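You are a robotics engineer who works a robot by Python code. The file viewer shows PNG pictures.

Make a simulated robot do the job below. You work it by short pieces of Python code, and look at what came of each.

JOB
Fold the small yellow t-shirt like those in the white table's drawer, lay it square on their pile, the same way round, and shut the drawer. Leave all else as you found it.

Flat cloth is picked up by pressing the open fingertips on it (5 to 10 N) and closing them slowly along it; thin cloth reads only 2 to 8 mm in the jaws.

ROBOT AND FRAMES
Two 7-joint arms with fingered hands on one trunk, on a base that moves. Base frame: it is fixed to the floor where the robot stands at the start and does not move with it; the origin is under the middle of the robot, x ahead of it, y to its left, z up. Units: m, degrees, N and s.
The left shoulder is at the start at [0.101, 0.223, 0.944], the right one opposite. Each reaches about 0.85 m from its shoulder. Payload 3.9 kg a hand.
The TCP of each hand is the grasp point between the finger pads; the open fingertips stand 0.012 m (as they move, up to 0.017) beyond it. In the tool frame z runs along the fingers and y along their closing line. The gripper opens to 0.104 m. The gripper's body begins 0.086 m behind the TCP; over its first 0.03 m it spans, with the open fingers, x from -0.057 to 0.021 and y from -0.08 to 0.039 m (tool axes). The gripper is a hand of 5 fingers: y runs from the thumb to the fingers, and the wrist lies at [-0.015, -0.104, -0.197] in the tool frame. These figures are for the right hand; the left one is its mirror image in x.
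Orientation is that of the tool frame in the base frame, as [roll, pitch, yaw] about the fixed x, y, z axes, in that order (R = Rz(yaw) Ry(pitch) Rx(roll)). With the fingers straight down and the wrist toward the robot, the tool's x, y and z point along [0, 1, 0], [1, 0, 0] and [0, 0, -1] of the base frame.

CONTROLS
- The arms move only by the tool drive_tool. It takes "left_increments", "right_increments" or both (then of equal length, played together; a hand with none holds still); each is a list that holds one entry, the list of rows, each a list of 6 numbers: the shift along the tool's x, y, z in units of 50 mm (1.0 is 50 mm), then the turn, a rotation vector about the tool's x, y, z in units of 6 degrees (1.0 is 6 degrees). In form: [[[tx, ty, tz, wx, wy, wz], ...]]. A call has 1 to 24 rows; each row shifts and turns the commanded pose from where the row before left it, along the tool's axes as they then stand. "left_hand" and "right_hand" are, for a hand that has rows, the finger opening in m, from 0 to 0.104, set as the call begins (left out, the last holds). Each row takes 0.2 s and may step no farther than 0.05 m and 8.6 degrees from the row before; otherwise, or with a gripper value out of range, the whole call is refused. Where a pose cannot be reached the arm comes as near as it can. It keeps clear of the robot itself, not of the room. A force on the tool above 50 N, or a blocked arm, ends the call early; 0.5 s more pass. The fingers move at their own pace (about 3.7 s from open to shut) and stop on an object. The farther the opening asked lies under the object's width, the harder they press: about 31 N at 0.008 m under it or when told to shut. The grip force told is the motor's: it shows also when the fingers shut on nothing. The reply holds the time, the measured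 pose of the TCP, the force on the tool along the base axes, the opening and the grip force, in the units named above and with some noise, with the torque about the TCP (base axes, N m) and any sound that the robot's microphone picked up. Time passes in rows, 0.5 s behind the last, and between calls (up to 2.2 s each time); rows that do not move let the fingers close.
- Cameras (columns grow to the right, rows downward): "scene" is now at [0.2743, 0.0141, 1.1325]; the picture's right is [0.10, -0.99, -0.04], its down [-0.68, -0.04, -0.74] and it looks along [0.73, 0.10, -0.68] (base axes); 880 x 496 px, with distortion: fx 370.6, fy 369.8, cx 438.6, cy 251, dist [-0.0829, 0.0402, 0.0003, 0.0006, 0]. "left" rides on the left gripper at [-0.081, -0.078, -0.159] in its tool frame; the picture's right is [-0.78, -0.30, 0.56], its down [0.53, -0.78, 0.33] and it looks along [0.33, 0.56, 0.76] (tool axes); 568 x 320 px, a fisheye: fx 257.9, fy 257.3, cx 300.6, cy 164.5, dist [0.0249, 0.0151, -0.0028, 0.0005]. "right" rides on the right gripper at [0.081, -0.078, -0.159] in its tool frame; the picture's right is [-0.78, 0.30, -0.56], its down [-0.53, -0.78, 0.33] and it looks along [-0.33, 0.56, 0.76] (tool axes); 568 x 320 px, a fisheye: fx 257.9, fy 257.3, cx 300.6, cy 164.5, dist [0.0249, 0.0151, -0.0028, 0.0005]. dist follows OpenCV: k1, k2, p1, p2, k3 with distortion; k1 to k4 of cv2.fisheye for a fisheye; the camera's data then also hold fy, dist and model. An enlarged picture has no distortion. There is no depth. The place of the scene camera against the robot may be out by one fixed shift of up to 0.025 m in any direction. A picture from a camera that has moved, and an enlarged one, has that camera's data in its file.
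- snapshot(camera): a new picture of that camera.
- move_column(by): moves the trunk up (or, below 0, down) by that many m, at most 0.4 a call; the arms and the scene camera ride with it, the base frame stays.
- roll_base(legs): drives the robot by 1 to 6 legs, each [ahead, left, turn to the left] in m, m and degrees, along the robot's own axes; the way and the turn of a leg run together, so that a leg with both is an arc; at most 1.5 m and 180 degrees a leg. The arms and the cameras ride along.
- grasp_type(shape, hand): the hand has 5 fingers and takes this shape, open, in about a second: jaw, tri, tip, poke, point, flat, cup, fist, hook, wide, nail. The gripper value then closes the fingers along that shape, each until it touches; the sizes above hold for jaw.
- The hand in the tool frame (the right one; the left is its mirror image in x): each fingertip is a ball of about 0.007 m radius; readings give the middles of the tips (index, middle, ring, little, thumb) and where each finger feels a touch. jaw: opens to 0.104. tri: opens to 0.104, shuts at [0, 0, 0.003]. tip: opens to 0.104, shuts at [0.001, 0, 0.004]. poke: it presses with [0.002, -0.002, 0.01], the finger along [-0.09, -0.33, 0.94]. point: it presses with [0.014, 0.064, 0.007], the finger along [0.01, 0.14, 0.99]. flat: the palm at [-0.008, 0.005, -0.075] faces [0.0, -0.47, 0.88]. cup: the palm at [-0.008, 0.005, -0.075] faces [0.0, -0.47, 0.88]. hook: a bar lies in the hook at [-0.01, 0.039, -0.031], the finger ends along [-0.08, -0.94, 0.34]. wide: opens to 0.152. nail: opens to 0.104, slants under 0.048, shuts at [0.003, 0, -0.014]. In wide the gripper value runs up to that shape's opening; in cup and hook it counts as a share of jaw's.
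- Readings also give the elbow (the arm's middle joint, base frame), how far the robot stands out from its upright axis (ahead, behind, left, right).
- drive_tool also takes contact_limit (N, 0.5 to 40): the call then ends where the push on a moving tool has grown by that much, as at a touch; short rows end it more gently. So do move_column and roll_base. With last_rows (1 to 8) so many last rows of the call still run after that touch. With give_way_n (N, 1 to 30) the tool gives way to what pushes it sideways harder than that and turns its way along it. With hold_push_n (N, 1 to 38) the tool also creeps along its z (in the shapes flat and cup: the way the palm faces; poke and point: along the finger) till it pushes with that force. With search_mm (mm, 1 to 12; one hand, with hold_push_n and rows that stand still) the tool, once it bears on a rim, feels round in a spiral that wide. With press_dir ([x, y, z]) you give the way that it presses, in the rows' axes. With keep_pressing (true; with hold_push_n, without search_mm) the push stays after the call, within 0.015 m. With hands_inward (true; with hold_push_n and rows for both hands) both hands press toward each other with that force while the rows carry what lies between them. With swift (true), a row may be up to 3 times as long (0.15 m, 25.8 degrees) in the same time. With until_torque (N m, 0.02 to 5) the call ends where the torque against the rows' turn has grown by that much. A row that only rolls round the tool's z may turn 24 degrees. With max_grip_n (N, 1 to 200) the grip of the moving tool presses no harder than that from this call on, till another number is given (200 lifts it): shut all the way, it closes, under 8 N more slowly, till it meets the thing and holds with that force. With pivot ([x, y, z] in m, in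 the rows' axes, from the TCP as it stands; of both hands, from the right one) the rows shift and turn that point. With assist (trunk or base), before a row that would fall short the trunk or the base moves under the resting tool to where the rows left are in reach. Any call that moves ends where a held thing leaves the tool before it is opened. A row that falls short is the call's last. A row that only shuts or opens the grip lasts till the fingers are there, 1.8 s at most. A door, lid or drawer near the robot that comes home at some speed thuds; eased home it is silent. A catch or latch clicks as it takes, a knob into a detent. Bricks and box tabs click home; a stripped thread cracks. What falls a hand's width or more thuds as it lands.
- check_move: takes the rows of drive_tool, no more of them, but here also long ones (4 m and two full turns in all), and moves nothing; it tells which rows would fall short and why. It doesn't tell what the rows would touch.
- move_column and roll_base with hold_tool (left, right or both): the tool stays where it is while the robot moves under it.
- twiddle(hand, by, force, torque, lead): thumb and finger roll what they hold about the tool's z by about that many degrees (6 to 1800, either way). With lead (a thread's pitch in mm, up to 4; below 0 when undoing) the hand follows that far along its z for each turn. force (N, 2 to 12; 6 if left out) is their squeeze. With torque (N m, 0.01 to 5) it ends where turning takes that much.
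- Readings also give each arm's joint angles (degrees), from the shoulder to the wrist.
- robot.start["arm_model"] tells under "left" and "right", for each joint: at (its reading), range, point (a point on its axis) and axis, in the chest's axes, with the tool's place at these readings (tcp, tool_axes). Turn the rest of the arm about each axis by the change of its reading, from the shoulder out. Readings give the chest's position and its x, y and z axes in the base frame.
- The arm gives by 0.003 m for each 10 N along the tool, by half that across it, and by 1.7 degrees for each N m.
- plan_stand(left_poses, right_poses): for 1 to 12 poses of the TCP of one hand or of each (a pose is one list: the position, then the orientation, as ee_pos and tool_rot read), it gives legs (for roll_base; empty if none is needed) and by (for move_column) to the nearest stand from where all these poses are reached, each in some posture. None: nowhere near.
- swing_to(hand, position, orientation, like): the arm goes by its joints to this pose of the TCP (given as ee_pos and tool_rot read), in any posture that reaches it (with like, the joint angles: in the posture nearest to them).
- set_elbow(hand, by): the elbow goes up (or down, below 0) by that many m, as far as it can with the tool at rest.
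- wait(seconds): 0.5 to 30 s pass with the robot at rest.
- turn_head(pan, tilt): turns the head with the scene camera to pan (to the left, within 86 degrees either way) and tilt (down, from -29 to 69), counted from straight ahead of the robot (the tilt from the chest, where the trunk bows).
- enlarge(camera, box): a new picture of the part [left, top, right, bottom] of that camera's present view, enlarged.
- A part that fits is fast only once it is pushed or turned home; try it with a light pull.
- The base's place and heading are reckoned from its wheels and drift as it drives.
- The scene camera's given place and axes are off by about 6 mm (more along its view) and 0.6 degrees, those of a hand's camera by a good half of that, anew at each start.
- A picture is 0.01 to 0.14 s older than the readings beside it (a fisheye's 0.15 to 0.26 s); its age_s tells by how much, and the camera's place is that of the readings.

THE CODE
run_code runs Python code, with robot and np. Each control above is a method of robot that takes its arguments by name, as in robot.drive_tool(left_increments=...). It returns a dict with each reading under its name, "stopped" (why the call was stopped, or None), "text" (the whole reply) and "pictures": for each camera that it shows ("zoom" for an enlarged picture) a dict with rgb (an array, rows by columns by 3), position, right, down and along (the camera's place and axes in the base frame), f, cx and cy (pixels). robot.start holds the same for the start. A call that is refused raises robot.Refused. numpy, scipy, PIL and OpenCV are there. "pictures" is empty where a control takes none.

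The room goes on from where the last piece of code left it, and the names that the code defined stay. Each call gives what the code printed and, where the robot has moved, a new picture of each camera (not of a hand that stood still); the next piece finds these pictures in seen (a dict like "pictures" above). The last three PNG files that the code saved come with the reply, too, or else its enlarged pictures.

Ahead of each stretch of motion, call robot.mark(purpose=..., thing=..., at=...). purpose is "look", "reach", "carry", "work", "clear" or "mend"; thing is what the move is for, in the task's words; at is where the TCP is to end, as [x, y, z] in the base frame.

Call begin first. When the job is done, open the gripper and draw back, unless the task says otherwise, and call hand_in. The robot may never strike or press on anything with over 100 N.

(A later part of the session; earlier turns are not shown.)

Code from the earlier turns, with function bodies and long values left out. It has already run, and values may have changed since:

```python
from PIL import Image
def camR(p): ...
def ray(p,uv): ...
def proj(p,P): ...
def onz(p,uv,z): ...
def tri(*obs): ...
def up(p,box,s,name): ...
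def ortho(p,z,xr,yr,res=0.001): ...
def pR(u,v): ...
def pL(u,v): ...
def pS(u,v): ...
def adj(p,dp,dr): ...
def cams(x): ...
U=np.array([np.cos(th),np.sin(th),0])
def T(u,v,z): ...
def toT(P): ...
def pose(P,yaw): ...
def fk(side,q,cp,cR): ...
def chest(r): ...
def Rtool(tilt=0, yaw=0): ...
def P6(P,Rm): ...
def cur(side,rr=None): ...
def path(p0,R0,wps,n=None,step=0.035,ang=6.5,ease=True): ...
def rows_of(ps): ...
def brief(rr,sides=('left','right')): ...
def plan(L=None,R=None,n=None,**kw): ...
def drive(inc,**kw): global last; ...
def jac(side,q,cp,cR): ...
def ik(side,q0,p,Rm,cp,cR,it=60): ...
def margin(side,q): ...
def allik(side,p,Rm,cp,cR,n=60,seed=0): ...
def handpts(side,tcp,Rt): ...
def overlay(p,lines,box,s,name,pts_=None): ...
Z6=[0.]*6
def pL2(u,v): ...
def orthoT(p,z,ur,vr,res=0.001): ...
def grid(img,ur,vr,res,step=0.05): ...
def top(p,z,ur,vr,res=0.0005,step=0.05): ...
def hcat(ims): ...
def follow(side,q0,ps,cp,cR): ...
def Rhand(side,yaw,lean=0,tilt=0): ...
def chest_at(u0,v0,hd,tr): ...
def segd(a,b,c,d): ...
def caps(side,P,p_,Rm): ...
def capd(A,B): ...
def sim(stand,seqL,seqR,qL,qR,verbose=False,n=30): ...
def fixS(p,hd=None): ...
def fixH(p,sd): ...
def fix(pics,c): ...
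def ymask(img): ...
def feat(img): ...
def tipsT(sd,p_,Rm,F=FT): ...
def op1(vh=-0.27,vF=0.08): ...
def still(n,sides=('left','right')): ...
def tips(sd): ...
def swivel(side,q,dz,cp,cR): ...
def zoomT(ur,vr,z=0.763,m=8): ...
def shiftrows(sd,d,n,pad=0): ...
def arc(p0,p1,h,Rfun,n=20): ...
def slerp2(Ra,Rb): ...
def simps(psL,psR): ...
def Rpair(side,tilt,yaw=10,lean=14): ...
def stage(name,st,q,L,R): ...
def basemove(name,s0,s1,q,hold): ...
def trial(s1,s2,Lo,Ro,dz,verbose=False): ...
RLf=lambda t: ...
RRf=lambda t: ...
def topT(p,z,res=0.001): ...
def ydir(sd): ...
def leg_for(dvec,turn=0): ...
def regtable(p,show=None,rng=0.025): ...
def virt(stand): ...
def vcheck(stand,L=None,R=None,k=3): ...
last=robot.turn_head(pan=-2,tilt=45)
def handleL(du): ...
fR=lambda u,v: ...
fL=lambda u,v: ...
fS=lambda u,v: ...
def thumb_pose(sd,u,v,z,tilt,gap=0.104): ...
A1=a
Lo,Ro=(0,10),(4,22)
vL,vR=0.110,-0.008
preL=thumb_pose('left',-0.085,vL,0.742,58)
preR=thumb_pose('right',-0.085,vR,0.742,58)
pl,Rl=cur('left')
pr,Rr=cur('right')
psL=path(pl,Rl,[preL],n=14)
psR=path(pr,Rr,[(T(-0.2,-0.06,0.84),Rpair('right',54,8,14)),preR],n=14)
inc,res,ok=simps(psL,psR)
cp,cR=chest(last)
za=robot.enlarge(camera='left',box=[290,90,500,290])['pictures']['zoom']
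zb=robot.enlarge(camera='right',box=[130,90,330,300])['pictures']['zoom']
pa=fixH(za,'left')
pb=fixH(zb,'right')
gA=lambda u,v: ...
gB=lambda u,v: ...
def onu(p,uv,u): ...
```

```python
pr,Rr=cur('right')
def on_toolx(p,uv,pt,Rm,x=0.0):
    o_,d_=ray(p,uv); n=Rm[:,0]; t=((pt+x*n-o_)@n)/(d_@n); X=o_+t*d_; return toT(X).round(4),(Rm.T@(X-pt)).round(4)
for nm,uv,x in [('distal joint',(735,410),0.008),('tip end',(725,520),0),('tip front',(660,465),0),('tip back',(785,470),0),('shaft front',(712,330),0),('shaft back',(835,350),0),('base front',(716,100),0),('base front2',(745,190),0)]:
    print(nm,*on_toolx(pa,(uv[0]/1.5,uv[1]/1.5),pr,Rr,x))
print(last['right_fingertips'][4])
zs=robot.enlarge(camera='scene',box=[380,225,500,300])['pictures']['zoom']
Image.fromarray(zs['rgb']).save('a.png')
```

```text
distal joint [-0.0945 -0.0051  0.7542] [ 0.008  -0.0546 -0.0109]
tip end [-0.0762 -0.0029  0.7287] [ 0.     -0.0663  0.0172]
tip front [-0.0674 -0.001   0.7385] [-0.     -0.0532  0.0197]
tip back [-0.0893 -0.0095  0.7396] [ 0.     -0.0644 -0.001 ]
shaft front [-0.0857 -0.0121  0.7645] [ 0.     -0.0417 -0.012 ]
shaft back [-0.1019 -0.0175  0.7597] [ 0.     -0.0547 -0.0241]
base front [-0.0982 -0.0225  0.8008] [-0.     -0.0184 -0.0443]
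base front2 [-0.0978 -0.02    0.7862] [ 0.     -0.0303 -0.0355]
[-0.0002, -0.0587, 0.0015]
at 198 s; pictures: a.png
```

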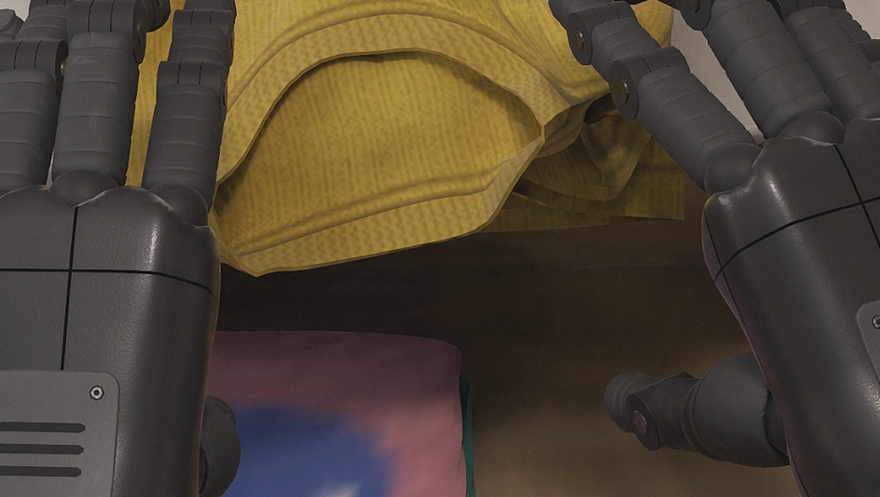

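```python
gl,gr=0.075,0.085
pl,Rl=cur('left'); pr,Rr=cur('right')
psL=path(pl,Rl,[thumb_pose('left',-0.052,vL,0.722,62,gl)],n=7)
psR=path(pr,Rr,[thumb_pose('right',-0.052,vR,0.730,62,gr)],n=7)
inc,res,ok=simps(psL,psR)
if ok:
    drive(inc,left_hand=gl,right_hand=gr)
    pl,Rl=cur('left'); pr,Rr=cur('right')
    psL=path(pl,Rl,[thumb_pose('left',-0.013,vL,0.720,62,gl)],n=4,ease=False)
    psR=path(pr,Rr,[thumb_pose('right',-0.013,vR,0.728,62,gr)],n=4,ease=False)
    psL+=path(*psL[-1],[thumb_pose('left',-0.0135,vL,0.742,62,gl)],n=3,ease=False)[1:]
    psR+=path(*psR[-1],[thumb_pose('right',-0.0135,vR,0.746,62,gr)],n=3,ease=False)[1:]
    drive({'left_increments':[rows_of(psL)],'right_increments':[rows_of(psR)]},contact_limit=6)
    print(tips('left')[[0,4]],tips('right')[[0,4]])
    def handviews(name='b.png',bl=[250,90,480,300],br=[130,90,350,300]):
        za=robot.enlarge(camera='left',box=bl)['pictures']['zoom']; zb=robot.enlarge(camera='right',box=br)['pictures']['zoom']
        hcat([Image.fromarray(za['rgb']).resize((852,852)),Image.fromarray(zb['rgb']).resize((852,852))]).save(name); return za,zb
    za,zb=handviews()
```

```text
err [0.0002 0.0002] min margins L,R, arm-arm, post [42.8596 25.0118  0.005   0.1202] end q [ 41.  20. -84.  80. -69. -67. 121.] [ 46.  37. -87.  84. -83. -49. 147.] elbowL [-0.3624  0.4168  0.8758]
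every row is in reach
t 202.1 stopped None base [-0.0728, -0.0868, 13.4] chest [-0.0768, -0.089, 1.1297]
  left T [-0.033   0.1101  0.7623] rot [117.9, 4.8, 97.3] F [0.2, -0.8, -0.3] gap 0.0754 gf 0.0 elbowT [-0.3632  0.4185  0.874 ] q [40.6, 20.0, -83.6, 81.0, -68.5, -66.6, 120.1]
  right T [-0.0312 -0.0064  0.7755] rot [117.2, -6.9, 127.6] F [3.2, -0.6, -0.3] gap 0.086 gf 0.0 elbowT [-0.4028 -0.302   0.924 ] q [46.0, 37.2, -86.5, 84.7, -83.6, -49.5, 147.3]
  | left joints allow a turn about the tool's z of: [130.0, -120.0]
  | right joints allow a turn about the tool's z of: [200.0, -140.0]
t 205.4 stopped None base [-0.0728, -0.0868, 13.4] chest [-0.0764, -0.0888, 1.1295]
  left T [0.0059 0.1111 0.7829] rot [117.5, 4.7, 97.3] F [-0.2, -0.8, -0.5] gap 0.0754 gf 0.0 elbowT [-0.344   0.4129  0.888 ] q [44.8, 19.1, -82.1, 77.8, -66.0, -62.8, 120.6]
  right T [ 0.0074 -0.0051  0.7916] rot [117.4, -6.5, 127.6] F [3.6, -0.1, -0.4] gap 0.086 gf 0.2 elbowT [-0.382  -0.2914  0.933 ] q [50.5, 34.8, -86.3, 80.1, -81.9, -45.7, 149.0]
  | left joints allow a turn about the tool's z of: [130.0, -120.0]
  | right joints allow a turn about the tool's z of: [200.0, -140.0]
[[ 0.0295  0.1045  0.8214]
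 [-0.0137  0.1106  0.7411]] [[ 0.0308  0.0056  0.8336]
 [-0.0144 -0.0075  0.7455]]
at 207 s; pictures: scene, right, left, b.png
```

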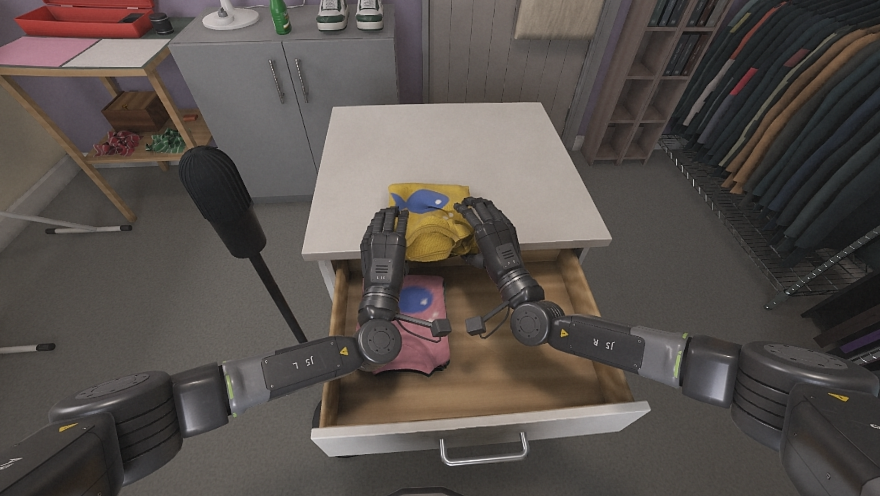

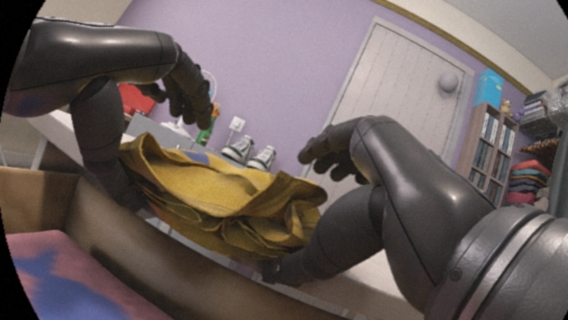

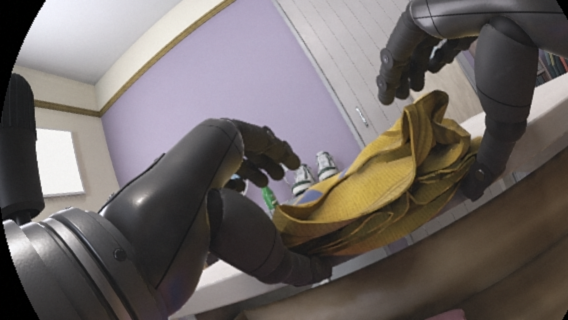

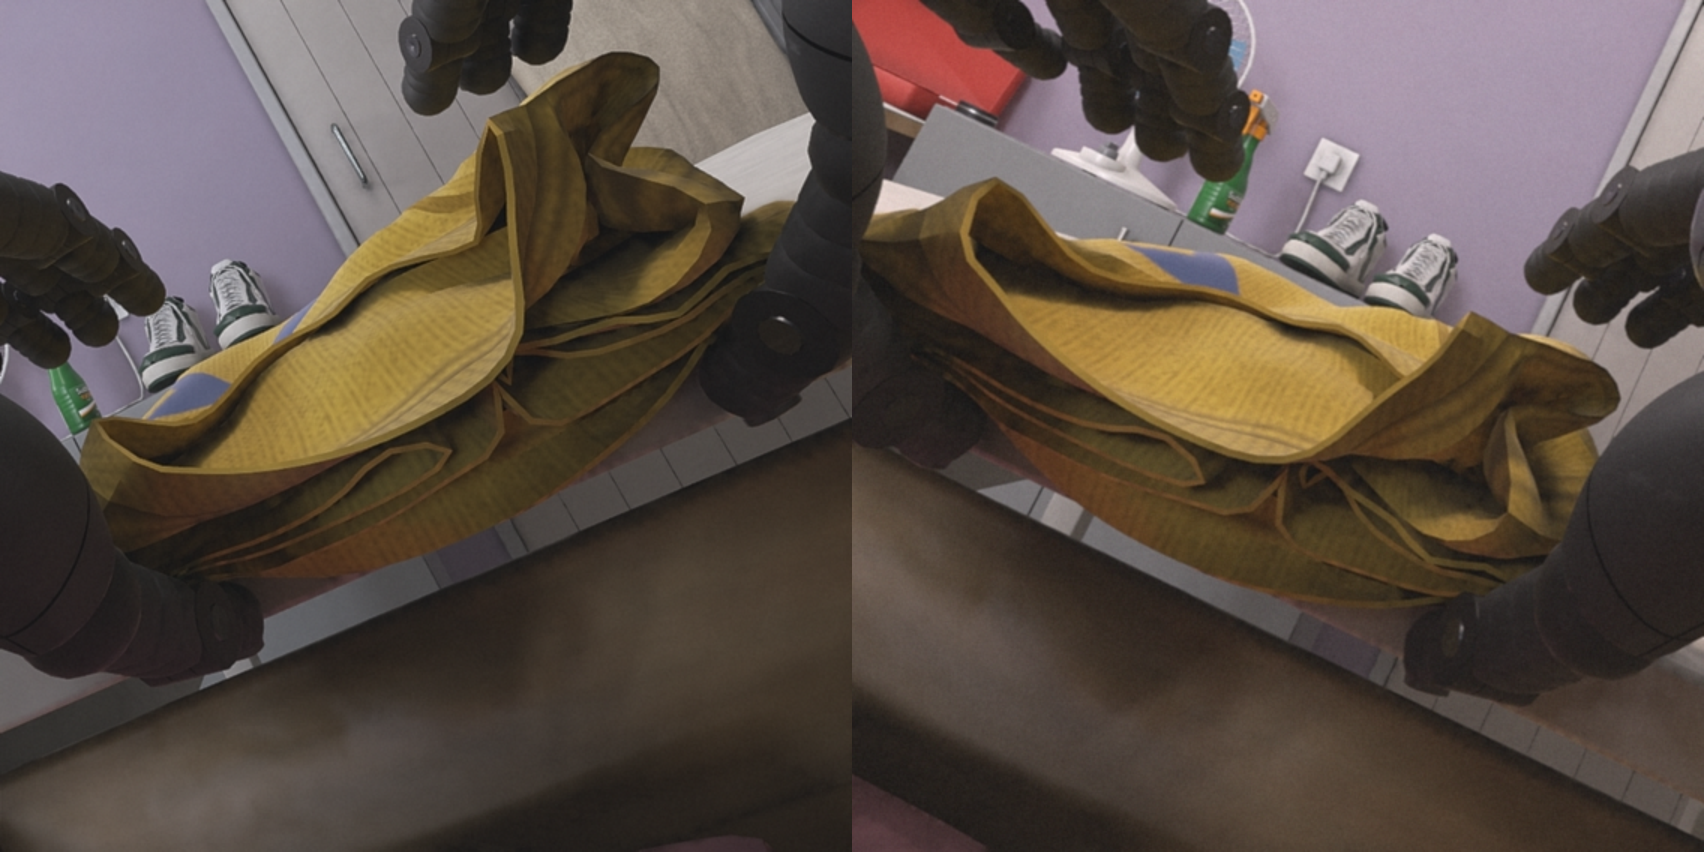

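```python
pl,Rl=cur('left'); pr,Rr=cur('right')
psL=path(pl,Rl,[thumb_pose('left',-0.0135,vL,0.773,62,0.05)],n=5,ease=False)
psR=path(pr,Rr,[thumb_pose('right',-0.0135,vR,0.773,62,0.06)],n=5,ease=False)
psL+=path(*psL[-1],[thumb_pose('left',-0.002,vL,0.774,62,0.05)],n=3,ease=False)[1:]
psR+=path(*psR[-1],[thumb_pose('right',-0.002,vR,0.774,62,0.06)],n=3,ease=False)[1:]
drive({'left_increments':[rows_of(psL)],'right_increments':[rows_of(psR)]},left_hand=0.05,right_hand=0.06)
print(tips('left')[[0,4]],tips('right')[[0,4]])
pl,Rl=cur('left'); pr,Rr=cur('right')
rl=rows_of(path(pl,Rl,[thumb_pose('left',-0.002,vL,0.774,62,0.002)],n=9,ease=False))+[Z6]*4
rr=rows_of(path(pr,Rr,[thumb_pose('right',-0.002,vR,0.774,62,0.002)],n=11,ease=False))+[Z6]*2
drive({'left_increments':[rl],'right_increments':[rr]},left_hand=0.0,right_hand=0.0)
print(tips('left'),tips('right'))
za,zb=handviews()
```

```text
t 211.3 stopped None base [-0.0728, -0.0868, 13.4] chest [-0.0762, -0.0889, 1.1295]
  left T [0.0105 0.11   0.8036] rot [117.5, 4.6, 97.5] F [0.0, -0.7, -0.2] gap 0.0501 gf 0.1 elbowT [-0.3409  0.4162  0.892 ] q [45.6, 19.8, -80.4, 80.9, -63.7, -62.2, 116.9]
  right T [ 0.0131 -0.0066  0.8072] rot [117.6, -7.0, 127.6] F [3.1, -0.3, -0.2] gap 0.0605 gf 0.2 elbowT [-0.3802 -0.2961  0.938 ] q [51.3, 35.8, -84.8, 82.1, -79.6, -43.8, 147.1]
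  | left joints allow a turn about the tool's z of: [130.0, -120.0]
  | right joints allow a turn about the tool's z of: [200.0, -140.0]
[[ 0.0284  0.1036  0.8308]
 [-0.0024  0.1098  0.7732]] [[ 0.0305  0.0034  0.8386]
 [-0.0017 -0.0082  0.7725]]
t 214.7 stopped None base [-0.0728, -0.0868, 13.4] chest [-0.0764, -0.0888, 1.1292]
  left T [-0.0003  0.1114  0.7825] rot [117.4, 4.6, 97.5] F [0.2, -0.7, 0.0] gap 0.0 gf 31.1 elbowT [-0.3456  0.4145  0.886 ] q [44.5, 19.4, -82.6, 79.0, -65.8, -64.0, 119.9]
  right T [-0.0001 -0.0086  0.7825] rot [117.6, -7.0, 127.6] F [3.5, -0.1, 0.7] gap 0.0 gf 31.5 elbowT [-0.3876 -0.2929  0.928 ] q [48.9, 35.3, -85.8, 80.2, -83.2, -46.1, 149.9]
  | left_mean force: [0.04, -0.69, 0.31]
  | right_mean force: [3.85, 0.07, 1.72]
  | right_touch: [-, -, -, -, [0.0, -0.0212, 0.0076]]
  | left joints allow a turn about the tool's z of: [130.0, -120.0]
  | right joints allow a turn about the tool's z of: [200.0, -140.0]
[[ 0.0052  0.1044  0.7868]
 [ 0.0076  0.1203  0.7844]
 [ 0.0043  0.1385  0.7801]
 [-0.0035  0.1556  0.7862]
 [-0.0021  0.1096  0.7703]] [[ 0.0047 -0.0003  0.785 ]
 [ 0.0093 -0.0117  0.7834]
 [ 0.0114 -0.0338  0.7796]
 [ 0.0061 -0.052   0.7842]
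 [-0.0041 -0.007   0.7686]]
at 215 s; pictures: scene, right, left, b.png
```

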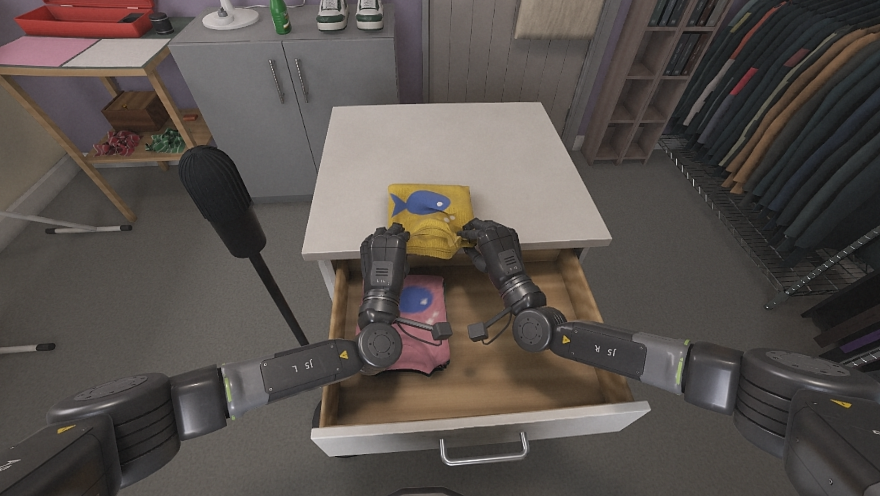

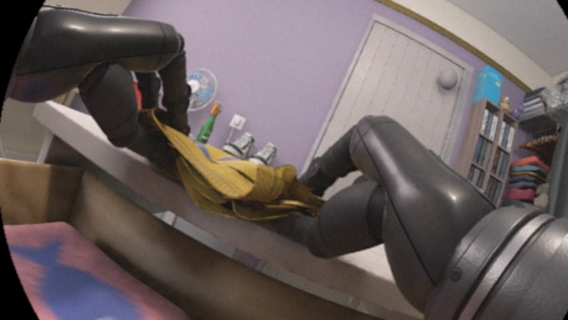

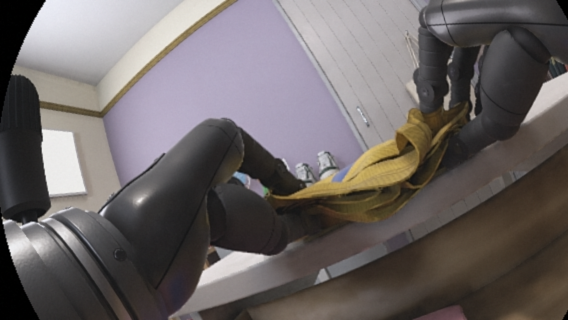

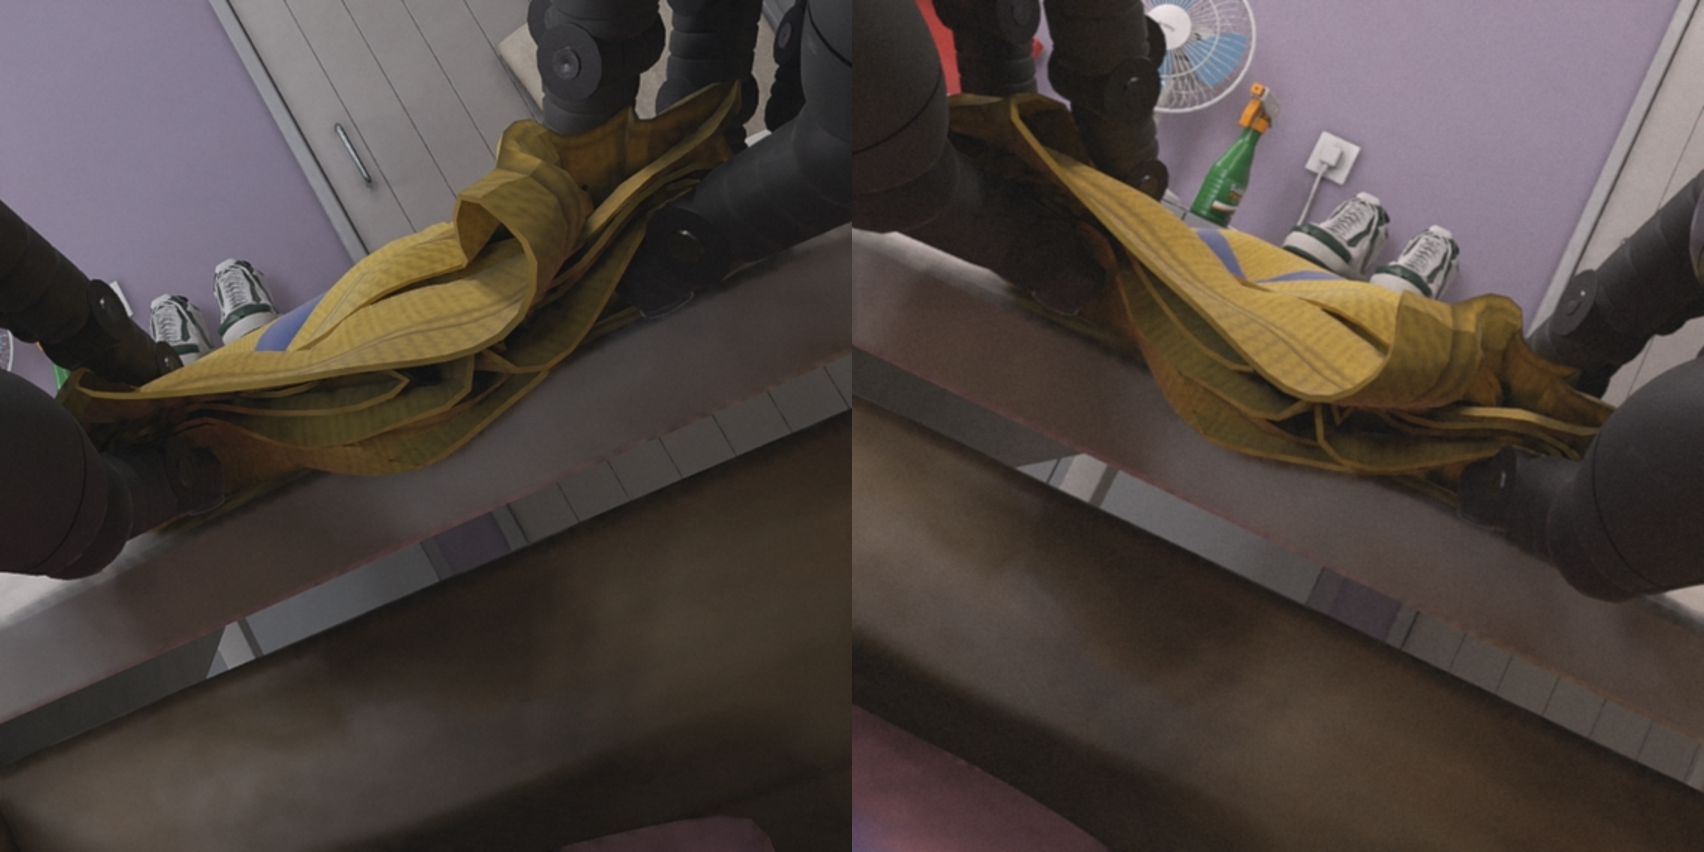

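```python
def pair(u,dv,z,tilt,Lo_=None,Ro_=None,duR=0.0):
    return (T(u,0.112+dv,z),Rpair('left',tilt,*(Lo_ or Lo))),(T(u+duR,-0.0095+dv,z),Rpair('right',tilt,*(Ro_ or Ro)))
def both(ws,n):
    return path(*cur('left'),[w[0] for w in ws],n=n),path(*cur('right'),[w[1] for w in ws],n=n)
ws=[pair(-0.012,0.005,0.84,58),pair(-0.03,0.04,0.915,48),pair(-0.05,0.064,0.955,42)]
inc,res,ok=simps(*both(ws,22))
if ok and res[:,5].min()>0.03:
    robot.mark(purpose='carry',thing='folded yellow t-shirt',at=T(-0.162,0.183,0.692).tolist())
    drive(inc)
```

```text
err [0. 0.] min margins L,R, arm-arm, post [20.4007 21.7251  0.0081  0.048 ] end q [ 58.  39. -69. 124. -11. -74.  82.] [ 74.  41. -86. 118.  -8. -54.  99.] elbowL [-0.3283  0.5145  0.9745]
every row is in reach
t 220.0 stopped None base [-0.0728, -0.0868, 13.4] chest [-0.0766, -0.0883, 1.1297]
  left T [-0.0487  0.1765  0.956 ] rot [138.0, 7.4, 99.7] F [0.0, -1.1, -0.6] gap 0.0 gf 31.0 elbowT [-0.3273  0.5133  0.973 ] q [57.6, 38.6, -68.1, 123.8, -10.2, -74.8, 81.0]
  right T [-0.0502  0.0554  0.9546] rot [136.6, -13.3, 123.6] F [1.9, 0.4, -0.7] gap 0.0 gf 14.4 elbowT [-0.3434 -0.3235  1.033 ] q [72.7, 41.2, -85.4, 118.8, -8.3, -55.0, 98.0]
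  | left joints allow a turn about the tool's z of: [90.0, -90.0]
  | right joints allow a turn about the tool's z of: [110.0, -330.0]
at 220 s; pictures: scene, right, left
```

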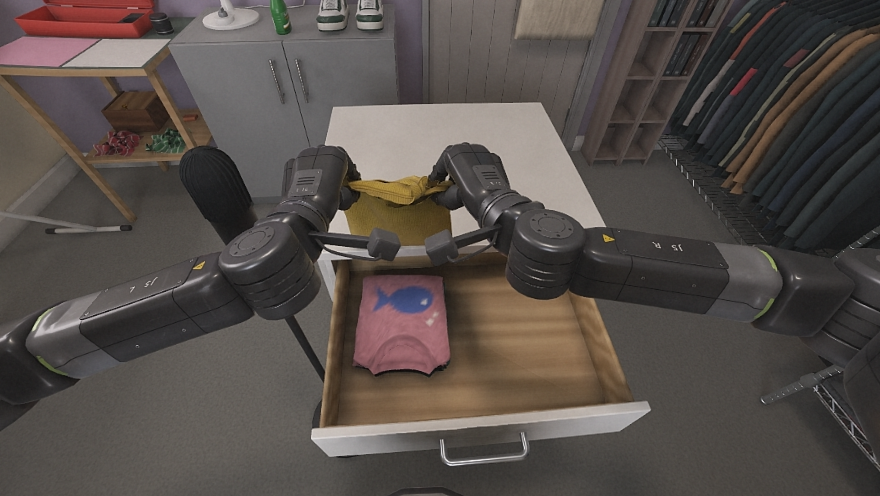

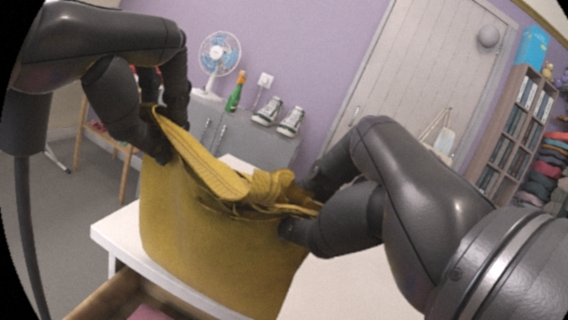

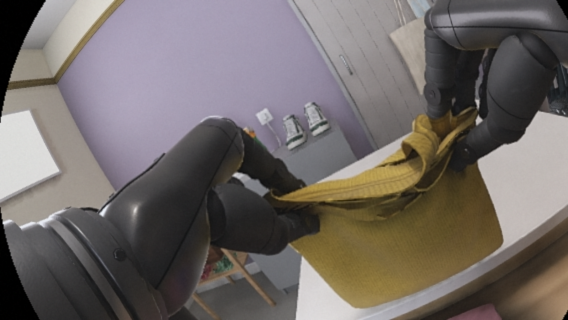

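```python
S10=dict(seen)
za,zb=handviews(bl=[250,90,530,320],br=[110,80,370,320])
pl_,pr_,ps_=fix(S10,'left'),fix(S10,'right'),fix(S10,'scene')
X,e=tri((pl_,(352,305)),(pr_,(145,252)),(ps_,(352,247))); print('bottom L',toT(X),e)
X,e=tri((pl_,(501,247)),(ps_,(452,241))); print('bottom R',toT(X),e)
ur,vr=(-0.26,0.08),(-0.02,0.29)
zq=zoomT(ur,vr,0.656); PILE=zq; top(fixS(zq),0.656,ur,vr,0.0004).save('a.png')
print(last['right_fingertips'])
```

```text
bottom L [0.0144 0.2132 0.7651] [0.0063 0.0012 0.0057]
bottom R [-0.0282  0.0249  0.8027] [0.0032 0.0032]
[[0.0043, 0.0041, 0.0041], [-0.011, 0.0044, 0.0056], [-0.0275, 0.0002, 0.0], [-0.0421, 0.0014, -0.0121], [-0.0017, -0.0164, 0.004]]
at 222 s; pictures: b.png, a.png
```

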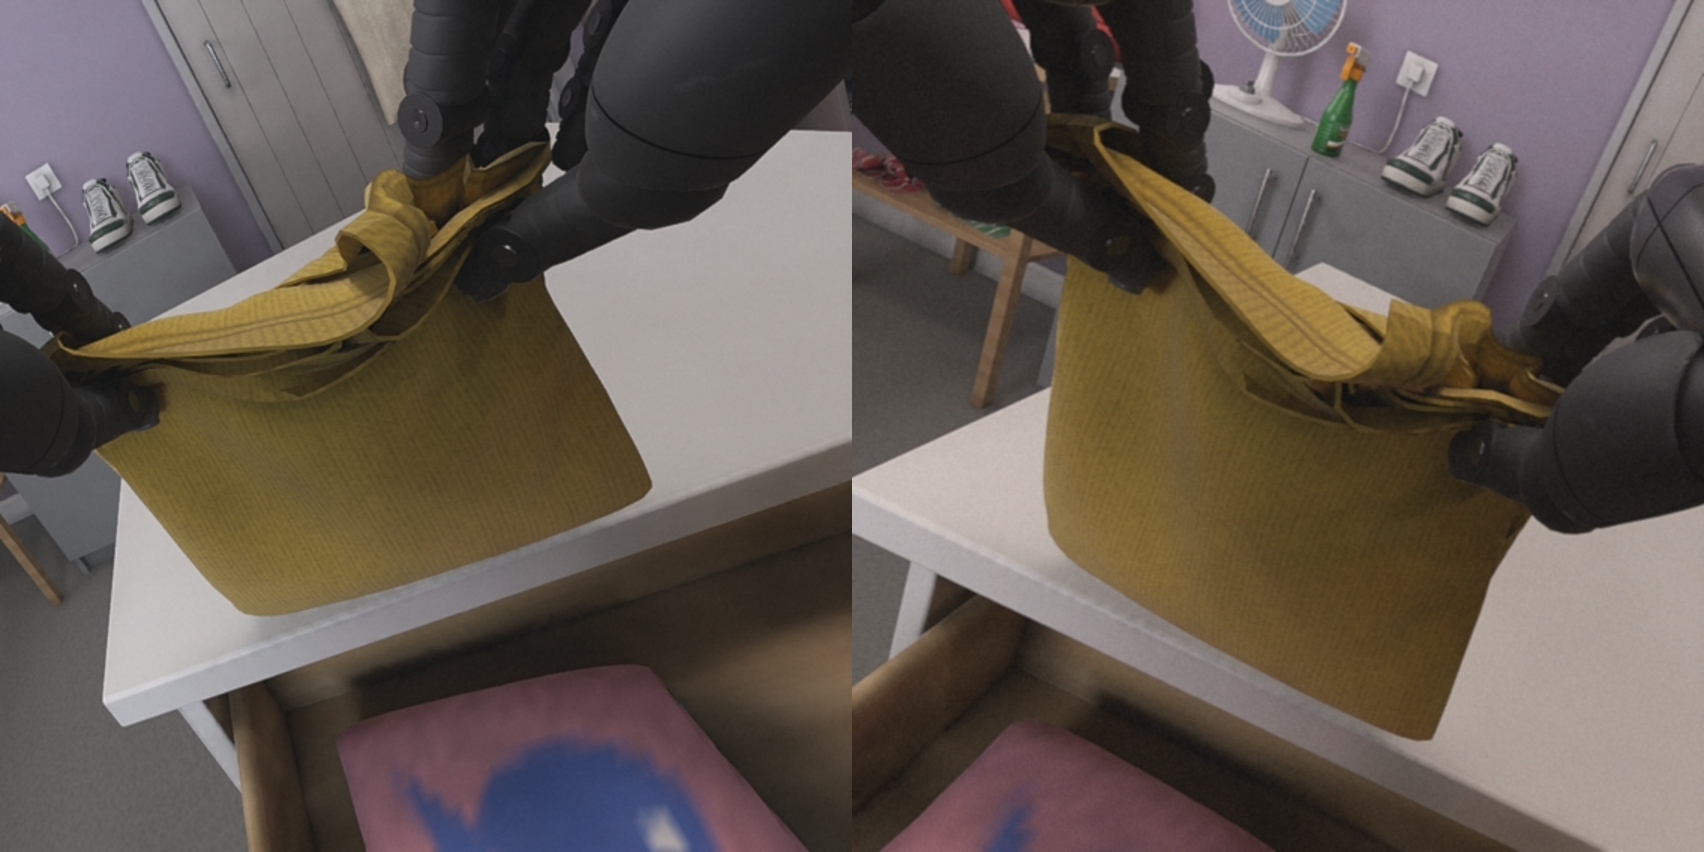

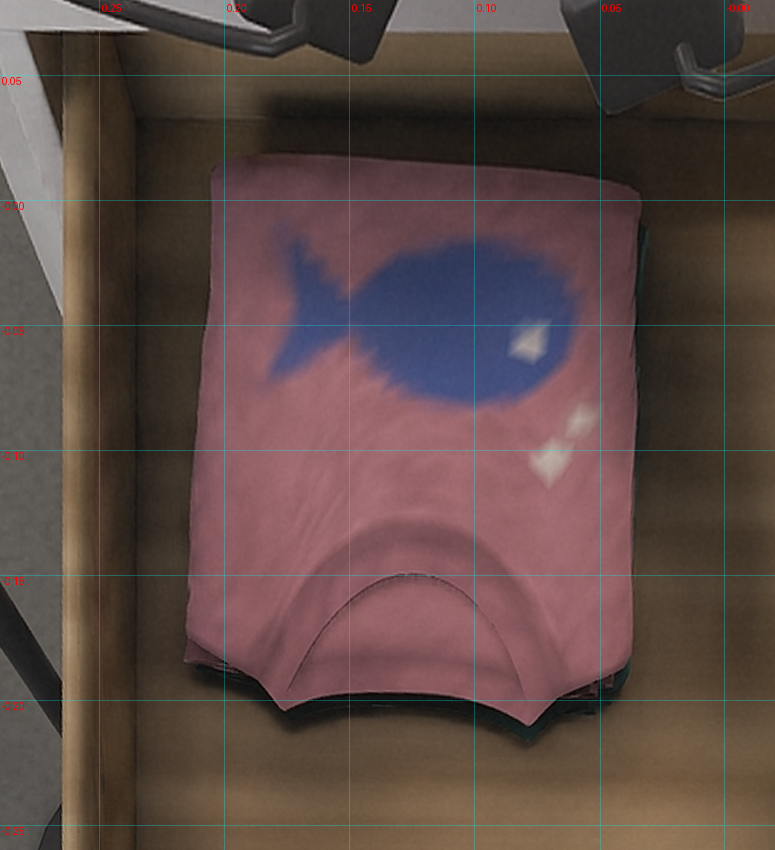

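```python
ws=[pair(-0.075,0.064,0.94,42),pair(-0.072,0.063,0.89,43),pair(-0.055,0.062,0.855,45)]
inc,res,ok=simps(*both(ws,14))
if ok and res[:,5].min()>0.03:
    drive(inc)
    za,zb=handviews(bl=[250,120,530,320],br=[110,110,370,320])
```

```text
err [0.0002 0.0002] min margins L,R, arm-arm, post [16.7733 21.8309  0.0069  0.0474] end q [ 46.  38. -75. 114. -32. -66.  94.] [ 59.  39. -87. 109. -33. -49. 110.] elbowL [-0.3623  0.5096  0.9285]
every row is in reach
t 225.5 stopped None base [-0.0728, -0.0868, 13.4] chest [-0.0769, -0.0884, 1.1298]
  left T [-0.055   0.1738  0.8543] rot [134.7, 7.1, 98.8] F [-0.2, -0.9, -0.7] gap 0.0 gf 31.4 elbowT [-0.3614  0.5107  0.929 ] q [46.4, 37.8, -74.9, 114.6, -31.9, -66.2, 93.7]
  right T [-0.0556  0.0525  0.8552] rot [133.7, -12.8, 124.8] F [2.1, 0.5, -0.8] gap 0.0 gf 14.0 elbowT [-0.3691 -0.315   0.973 ] q [58.8, 39.6, -87.7, 109.8, -32.7, -49.2, 109.9]
  | left joints allow a turn about the tool's z of: [330.0, -120.0]
  | right joints allow a turn about the tool's z of: [140.0, -310.0]
at 226 s; pictures: scene, right, left, b.png
```

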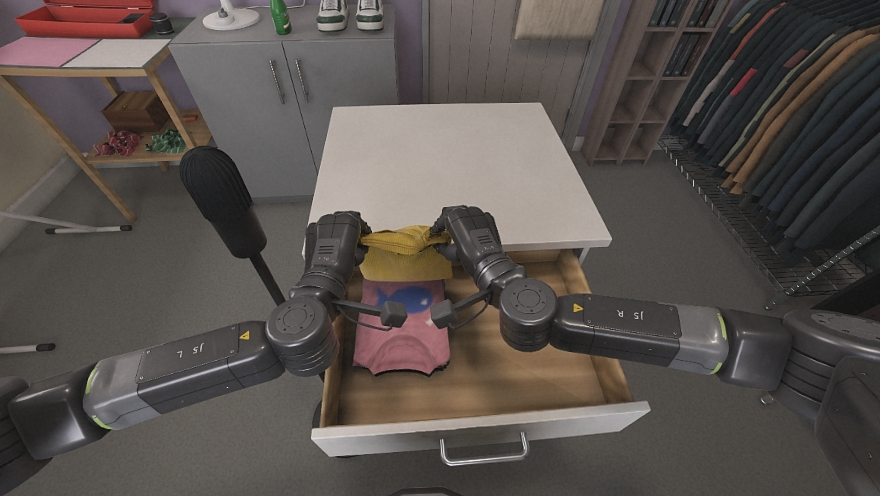

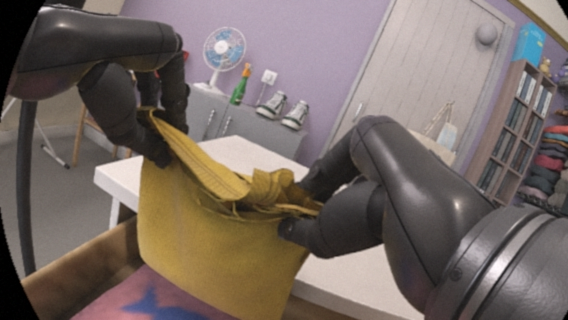

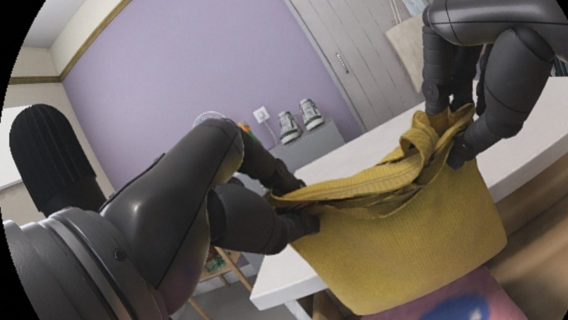

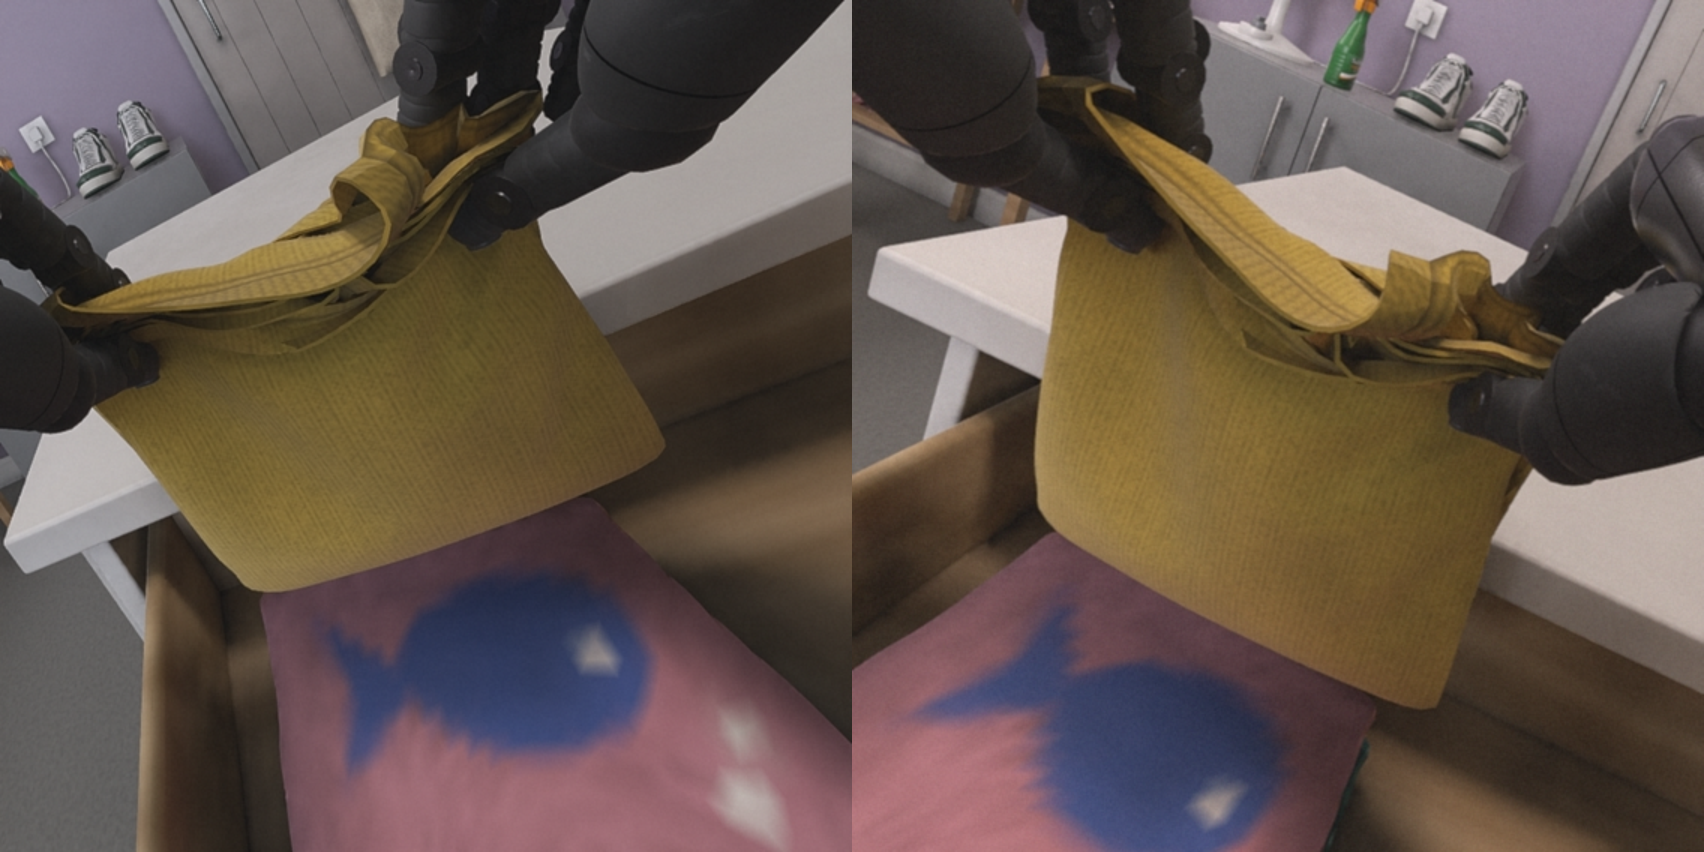

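```python
pa=fixH(za,'left'); pb=fixH(zb,'right')
zs=robot.enlarge(camera='scene',box=[335,215,475,300])['pictures']['zoom']; ps_=fixS(zs)
Image.fromarray(zs['rgb']).save('a.png')
for nm,a_,b_ in [('bottom R',(664,447),(1437,706)),('bottom L',(246,586),(1040,512)),('eye',(595,650),(1213,806)),('tail1',(325,622),(1068,590)),('tail2',(350,776),(905,717))]:
    X,e=tri(gA(*a_),gB(*b_)); print(nm,toT(X),e)
```

```text
bottom R [-0.0271  0.0136  0.6994] [0.0005 0.0005]
bottom L [0.0049 0.208  0.67  ] [0.0012 0.0012]
eye [-0.0531  0.0765  0.6457] [0.0007 0.0007]
tail1 [-0.0146  0.175   0.6574] [0.001 0.001]
tail2 [-0.0713  0.1855  0.6484] [0.0001 0.0001]
at 226 s; pictures: a.png
```

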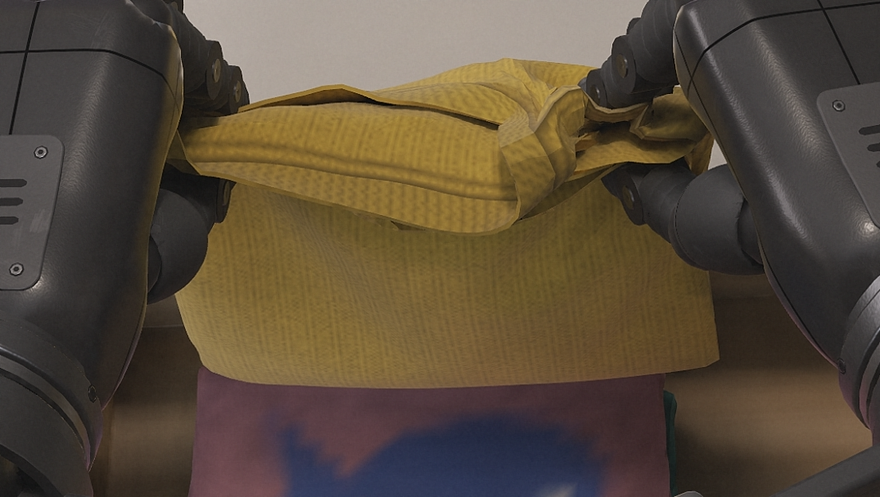

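```python
X,e=tri((ps_,(718,360)),gA(664,447),gB(1437,706)); print('bottom R',toT(X),e)
X,e=tri((ps_,(207,368)),gA(246,586),gB(1040,512)); print('bottom L',toT(X),e)
for zz_ in (0.675,0.685,0.695): print(zz_,[toT(onz(ps_,uv,zz_)).round(3) for uv in [(207,368),(260,384),(450,388),(660,372),(718,360)]])
```

```text
bottom R [-0.0357  0.0178  0.7087] [0.0017 0.0007 0.0022]
bottom L [-0.0125  0.1986  0.6888] [0.0019 0.0031 0.0018]
0.675 [array([-0.002,  0.199,  0.675]), array([-0.01 ,  0.18 ,  0.675]), array([-0.017,  0.112,  0.675]), array([-0.015,  0.037,  0.675]), array([-0.011,  0.015,  0.675])]
0.685 [array([-0.009,  0.197,  0.685]), array([-0.017,  0.179,  0.685]), array([-0.024,  0.112,  0.685]), array([-0.022,  0.038,  0.685]), array([-0.018,  0.017,  0.685])]
0.695 [array([-0.017,  0.196,  0.695]), array([-0.025,  0.177,  0.695]), array([-0.031,  0.112,  0.695]), array([-0.029,  0.039,  0.695]), array([-0.026,  0.018,  0.695])]
at 226 s; pictures: none, as the robot has not moved
```

```python
def pair2(u,dv,z,tilt,duR,dzR,Lo_=None,Ro_=None):
    return (T(u,0.112+dv,z),Rpair('left',tilt,*(Lo_ or Lo))),(T(u+duR,-0.0095+dv,z+dzR),Rpair('right',tilt,*(Ro_ or Ro)))
ws=[pair2(-0.043,0.065,0.850,47,0.012,-0.009),pair2(-0.043,0.066,0.830,47,0.012,-0.011),pair2(-0.060,0.067,0.798,46,0.011,-0.009,(0,9),(4,22))]
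inc,res,ok=simps(*both(ws,14))
if ok and res[:,5].min()>0.03:
    drive(inc)
    za,zb=handviews(bl=[250,120,530,320],br=[110,110,370,320])
    zs=robot.enlarge(camera='scene',box=[335,225,475,310])['pictures']['zoom']; Image.fromarray(zs['rgb']).save('a.png')
```

```text
err [0.0001 0.0002] min margins L,R, arm-arm, post [29.7939 34.6642  0.0066  0.0456] end q [ 41.  36. -77. 107. -42. -64. 101.] [ 52.  35. -88.  98. -47. -46. 119.] elbowL [-0.3789  0.503   0.9088]
every row is in reach
t 229.2 stopped None base [-0.0728, -0.0868, 13.4] chest [-0.0768, -0.0882, 1.1289]
  left T [-0.0592  0.1792  0.7981] rot [133.6, 6.4, 99.7] F [0.1, -0.7, -0.6] gap 0.0 gf 31.0 elbowT [-0.3789  0.5043  0.907 ] q [41.0, 36.2, -76.8, 107.4, -42.3, -63.9, 100.8]
  right T [-0.0483  0.0575  0.7893] rot [132.6, -12.5, 125.1] F [2.3, 0.3, -0.8] gap 0.0 gf 14.3 elbowT [-0.3762 -0.2931  0.939 ] q [52.4, 35.1, -88.4, 98.5, -46.7, -46.0, 120.0]
  | left joints allow a turn about the tool's z of: [320.0, -140.0]
  | right joints allow a turn about the tool's z of: [170.0, -130.0]
at 229 s; pictures: scene, right, left, b.png, a.png
```

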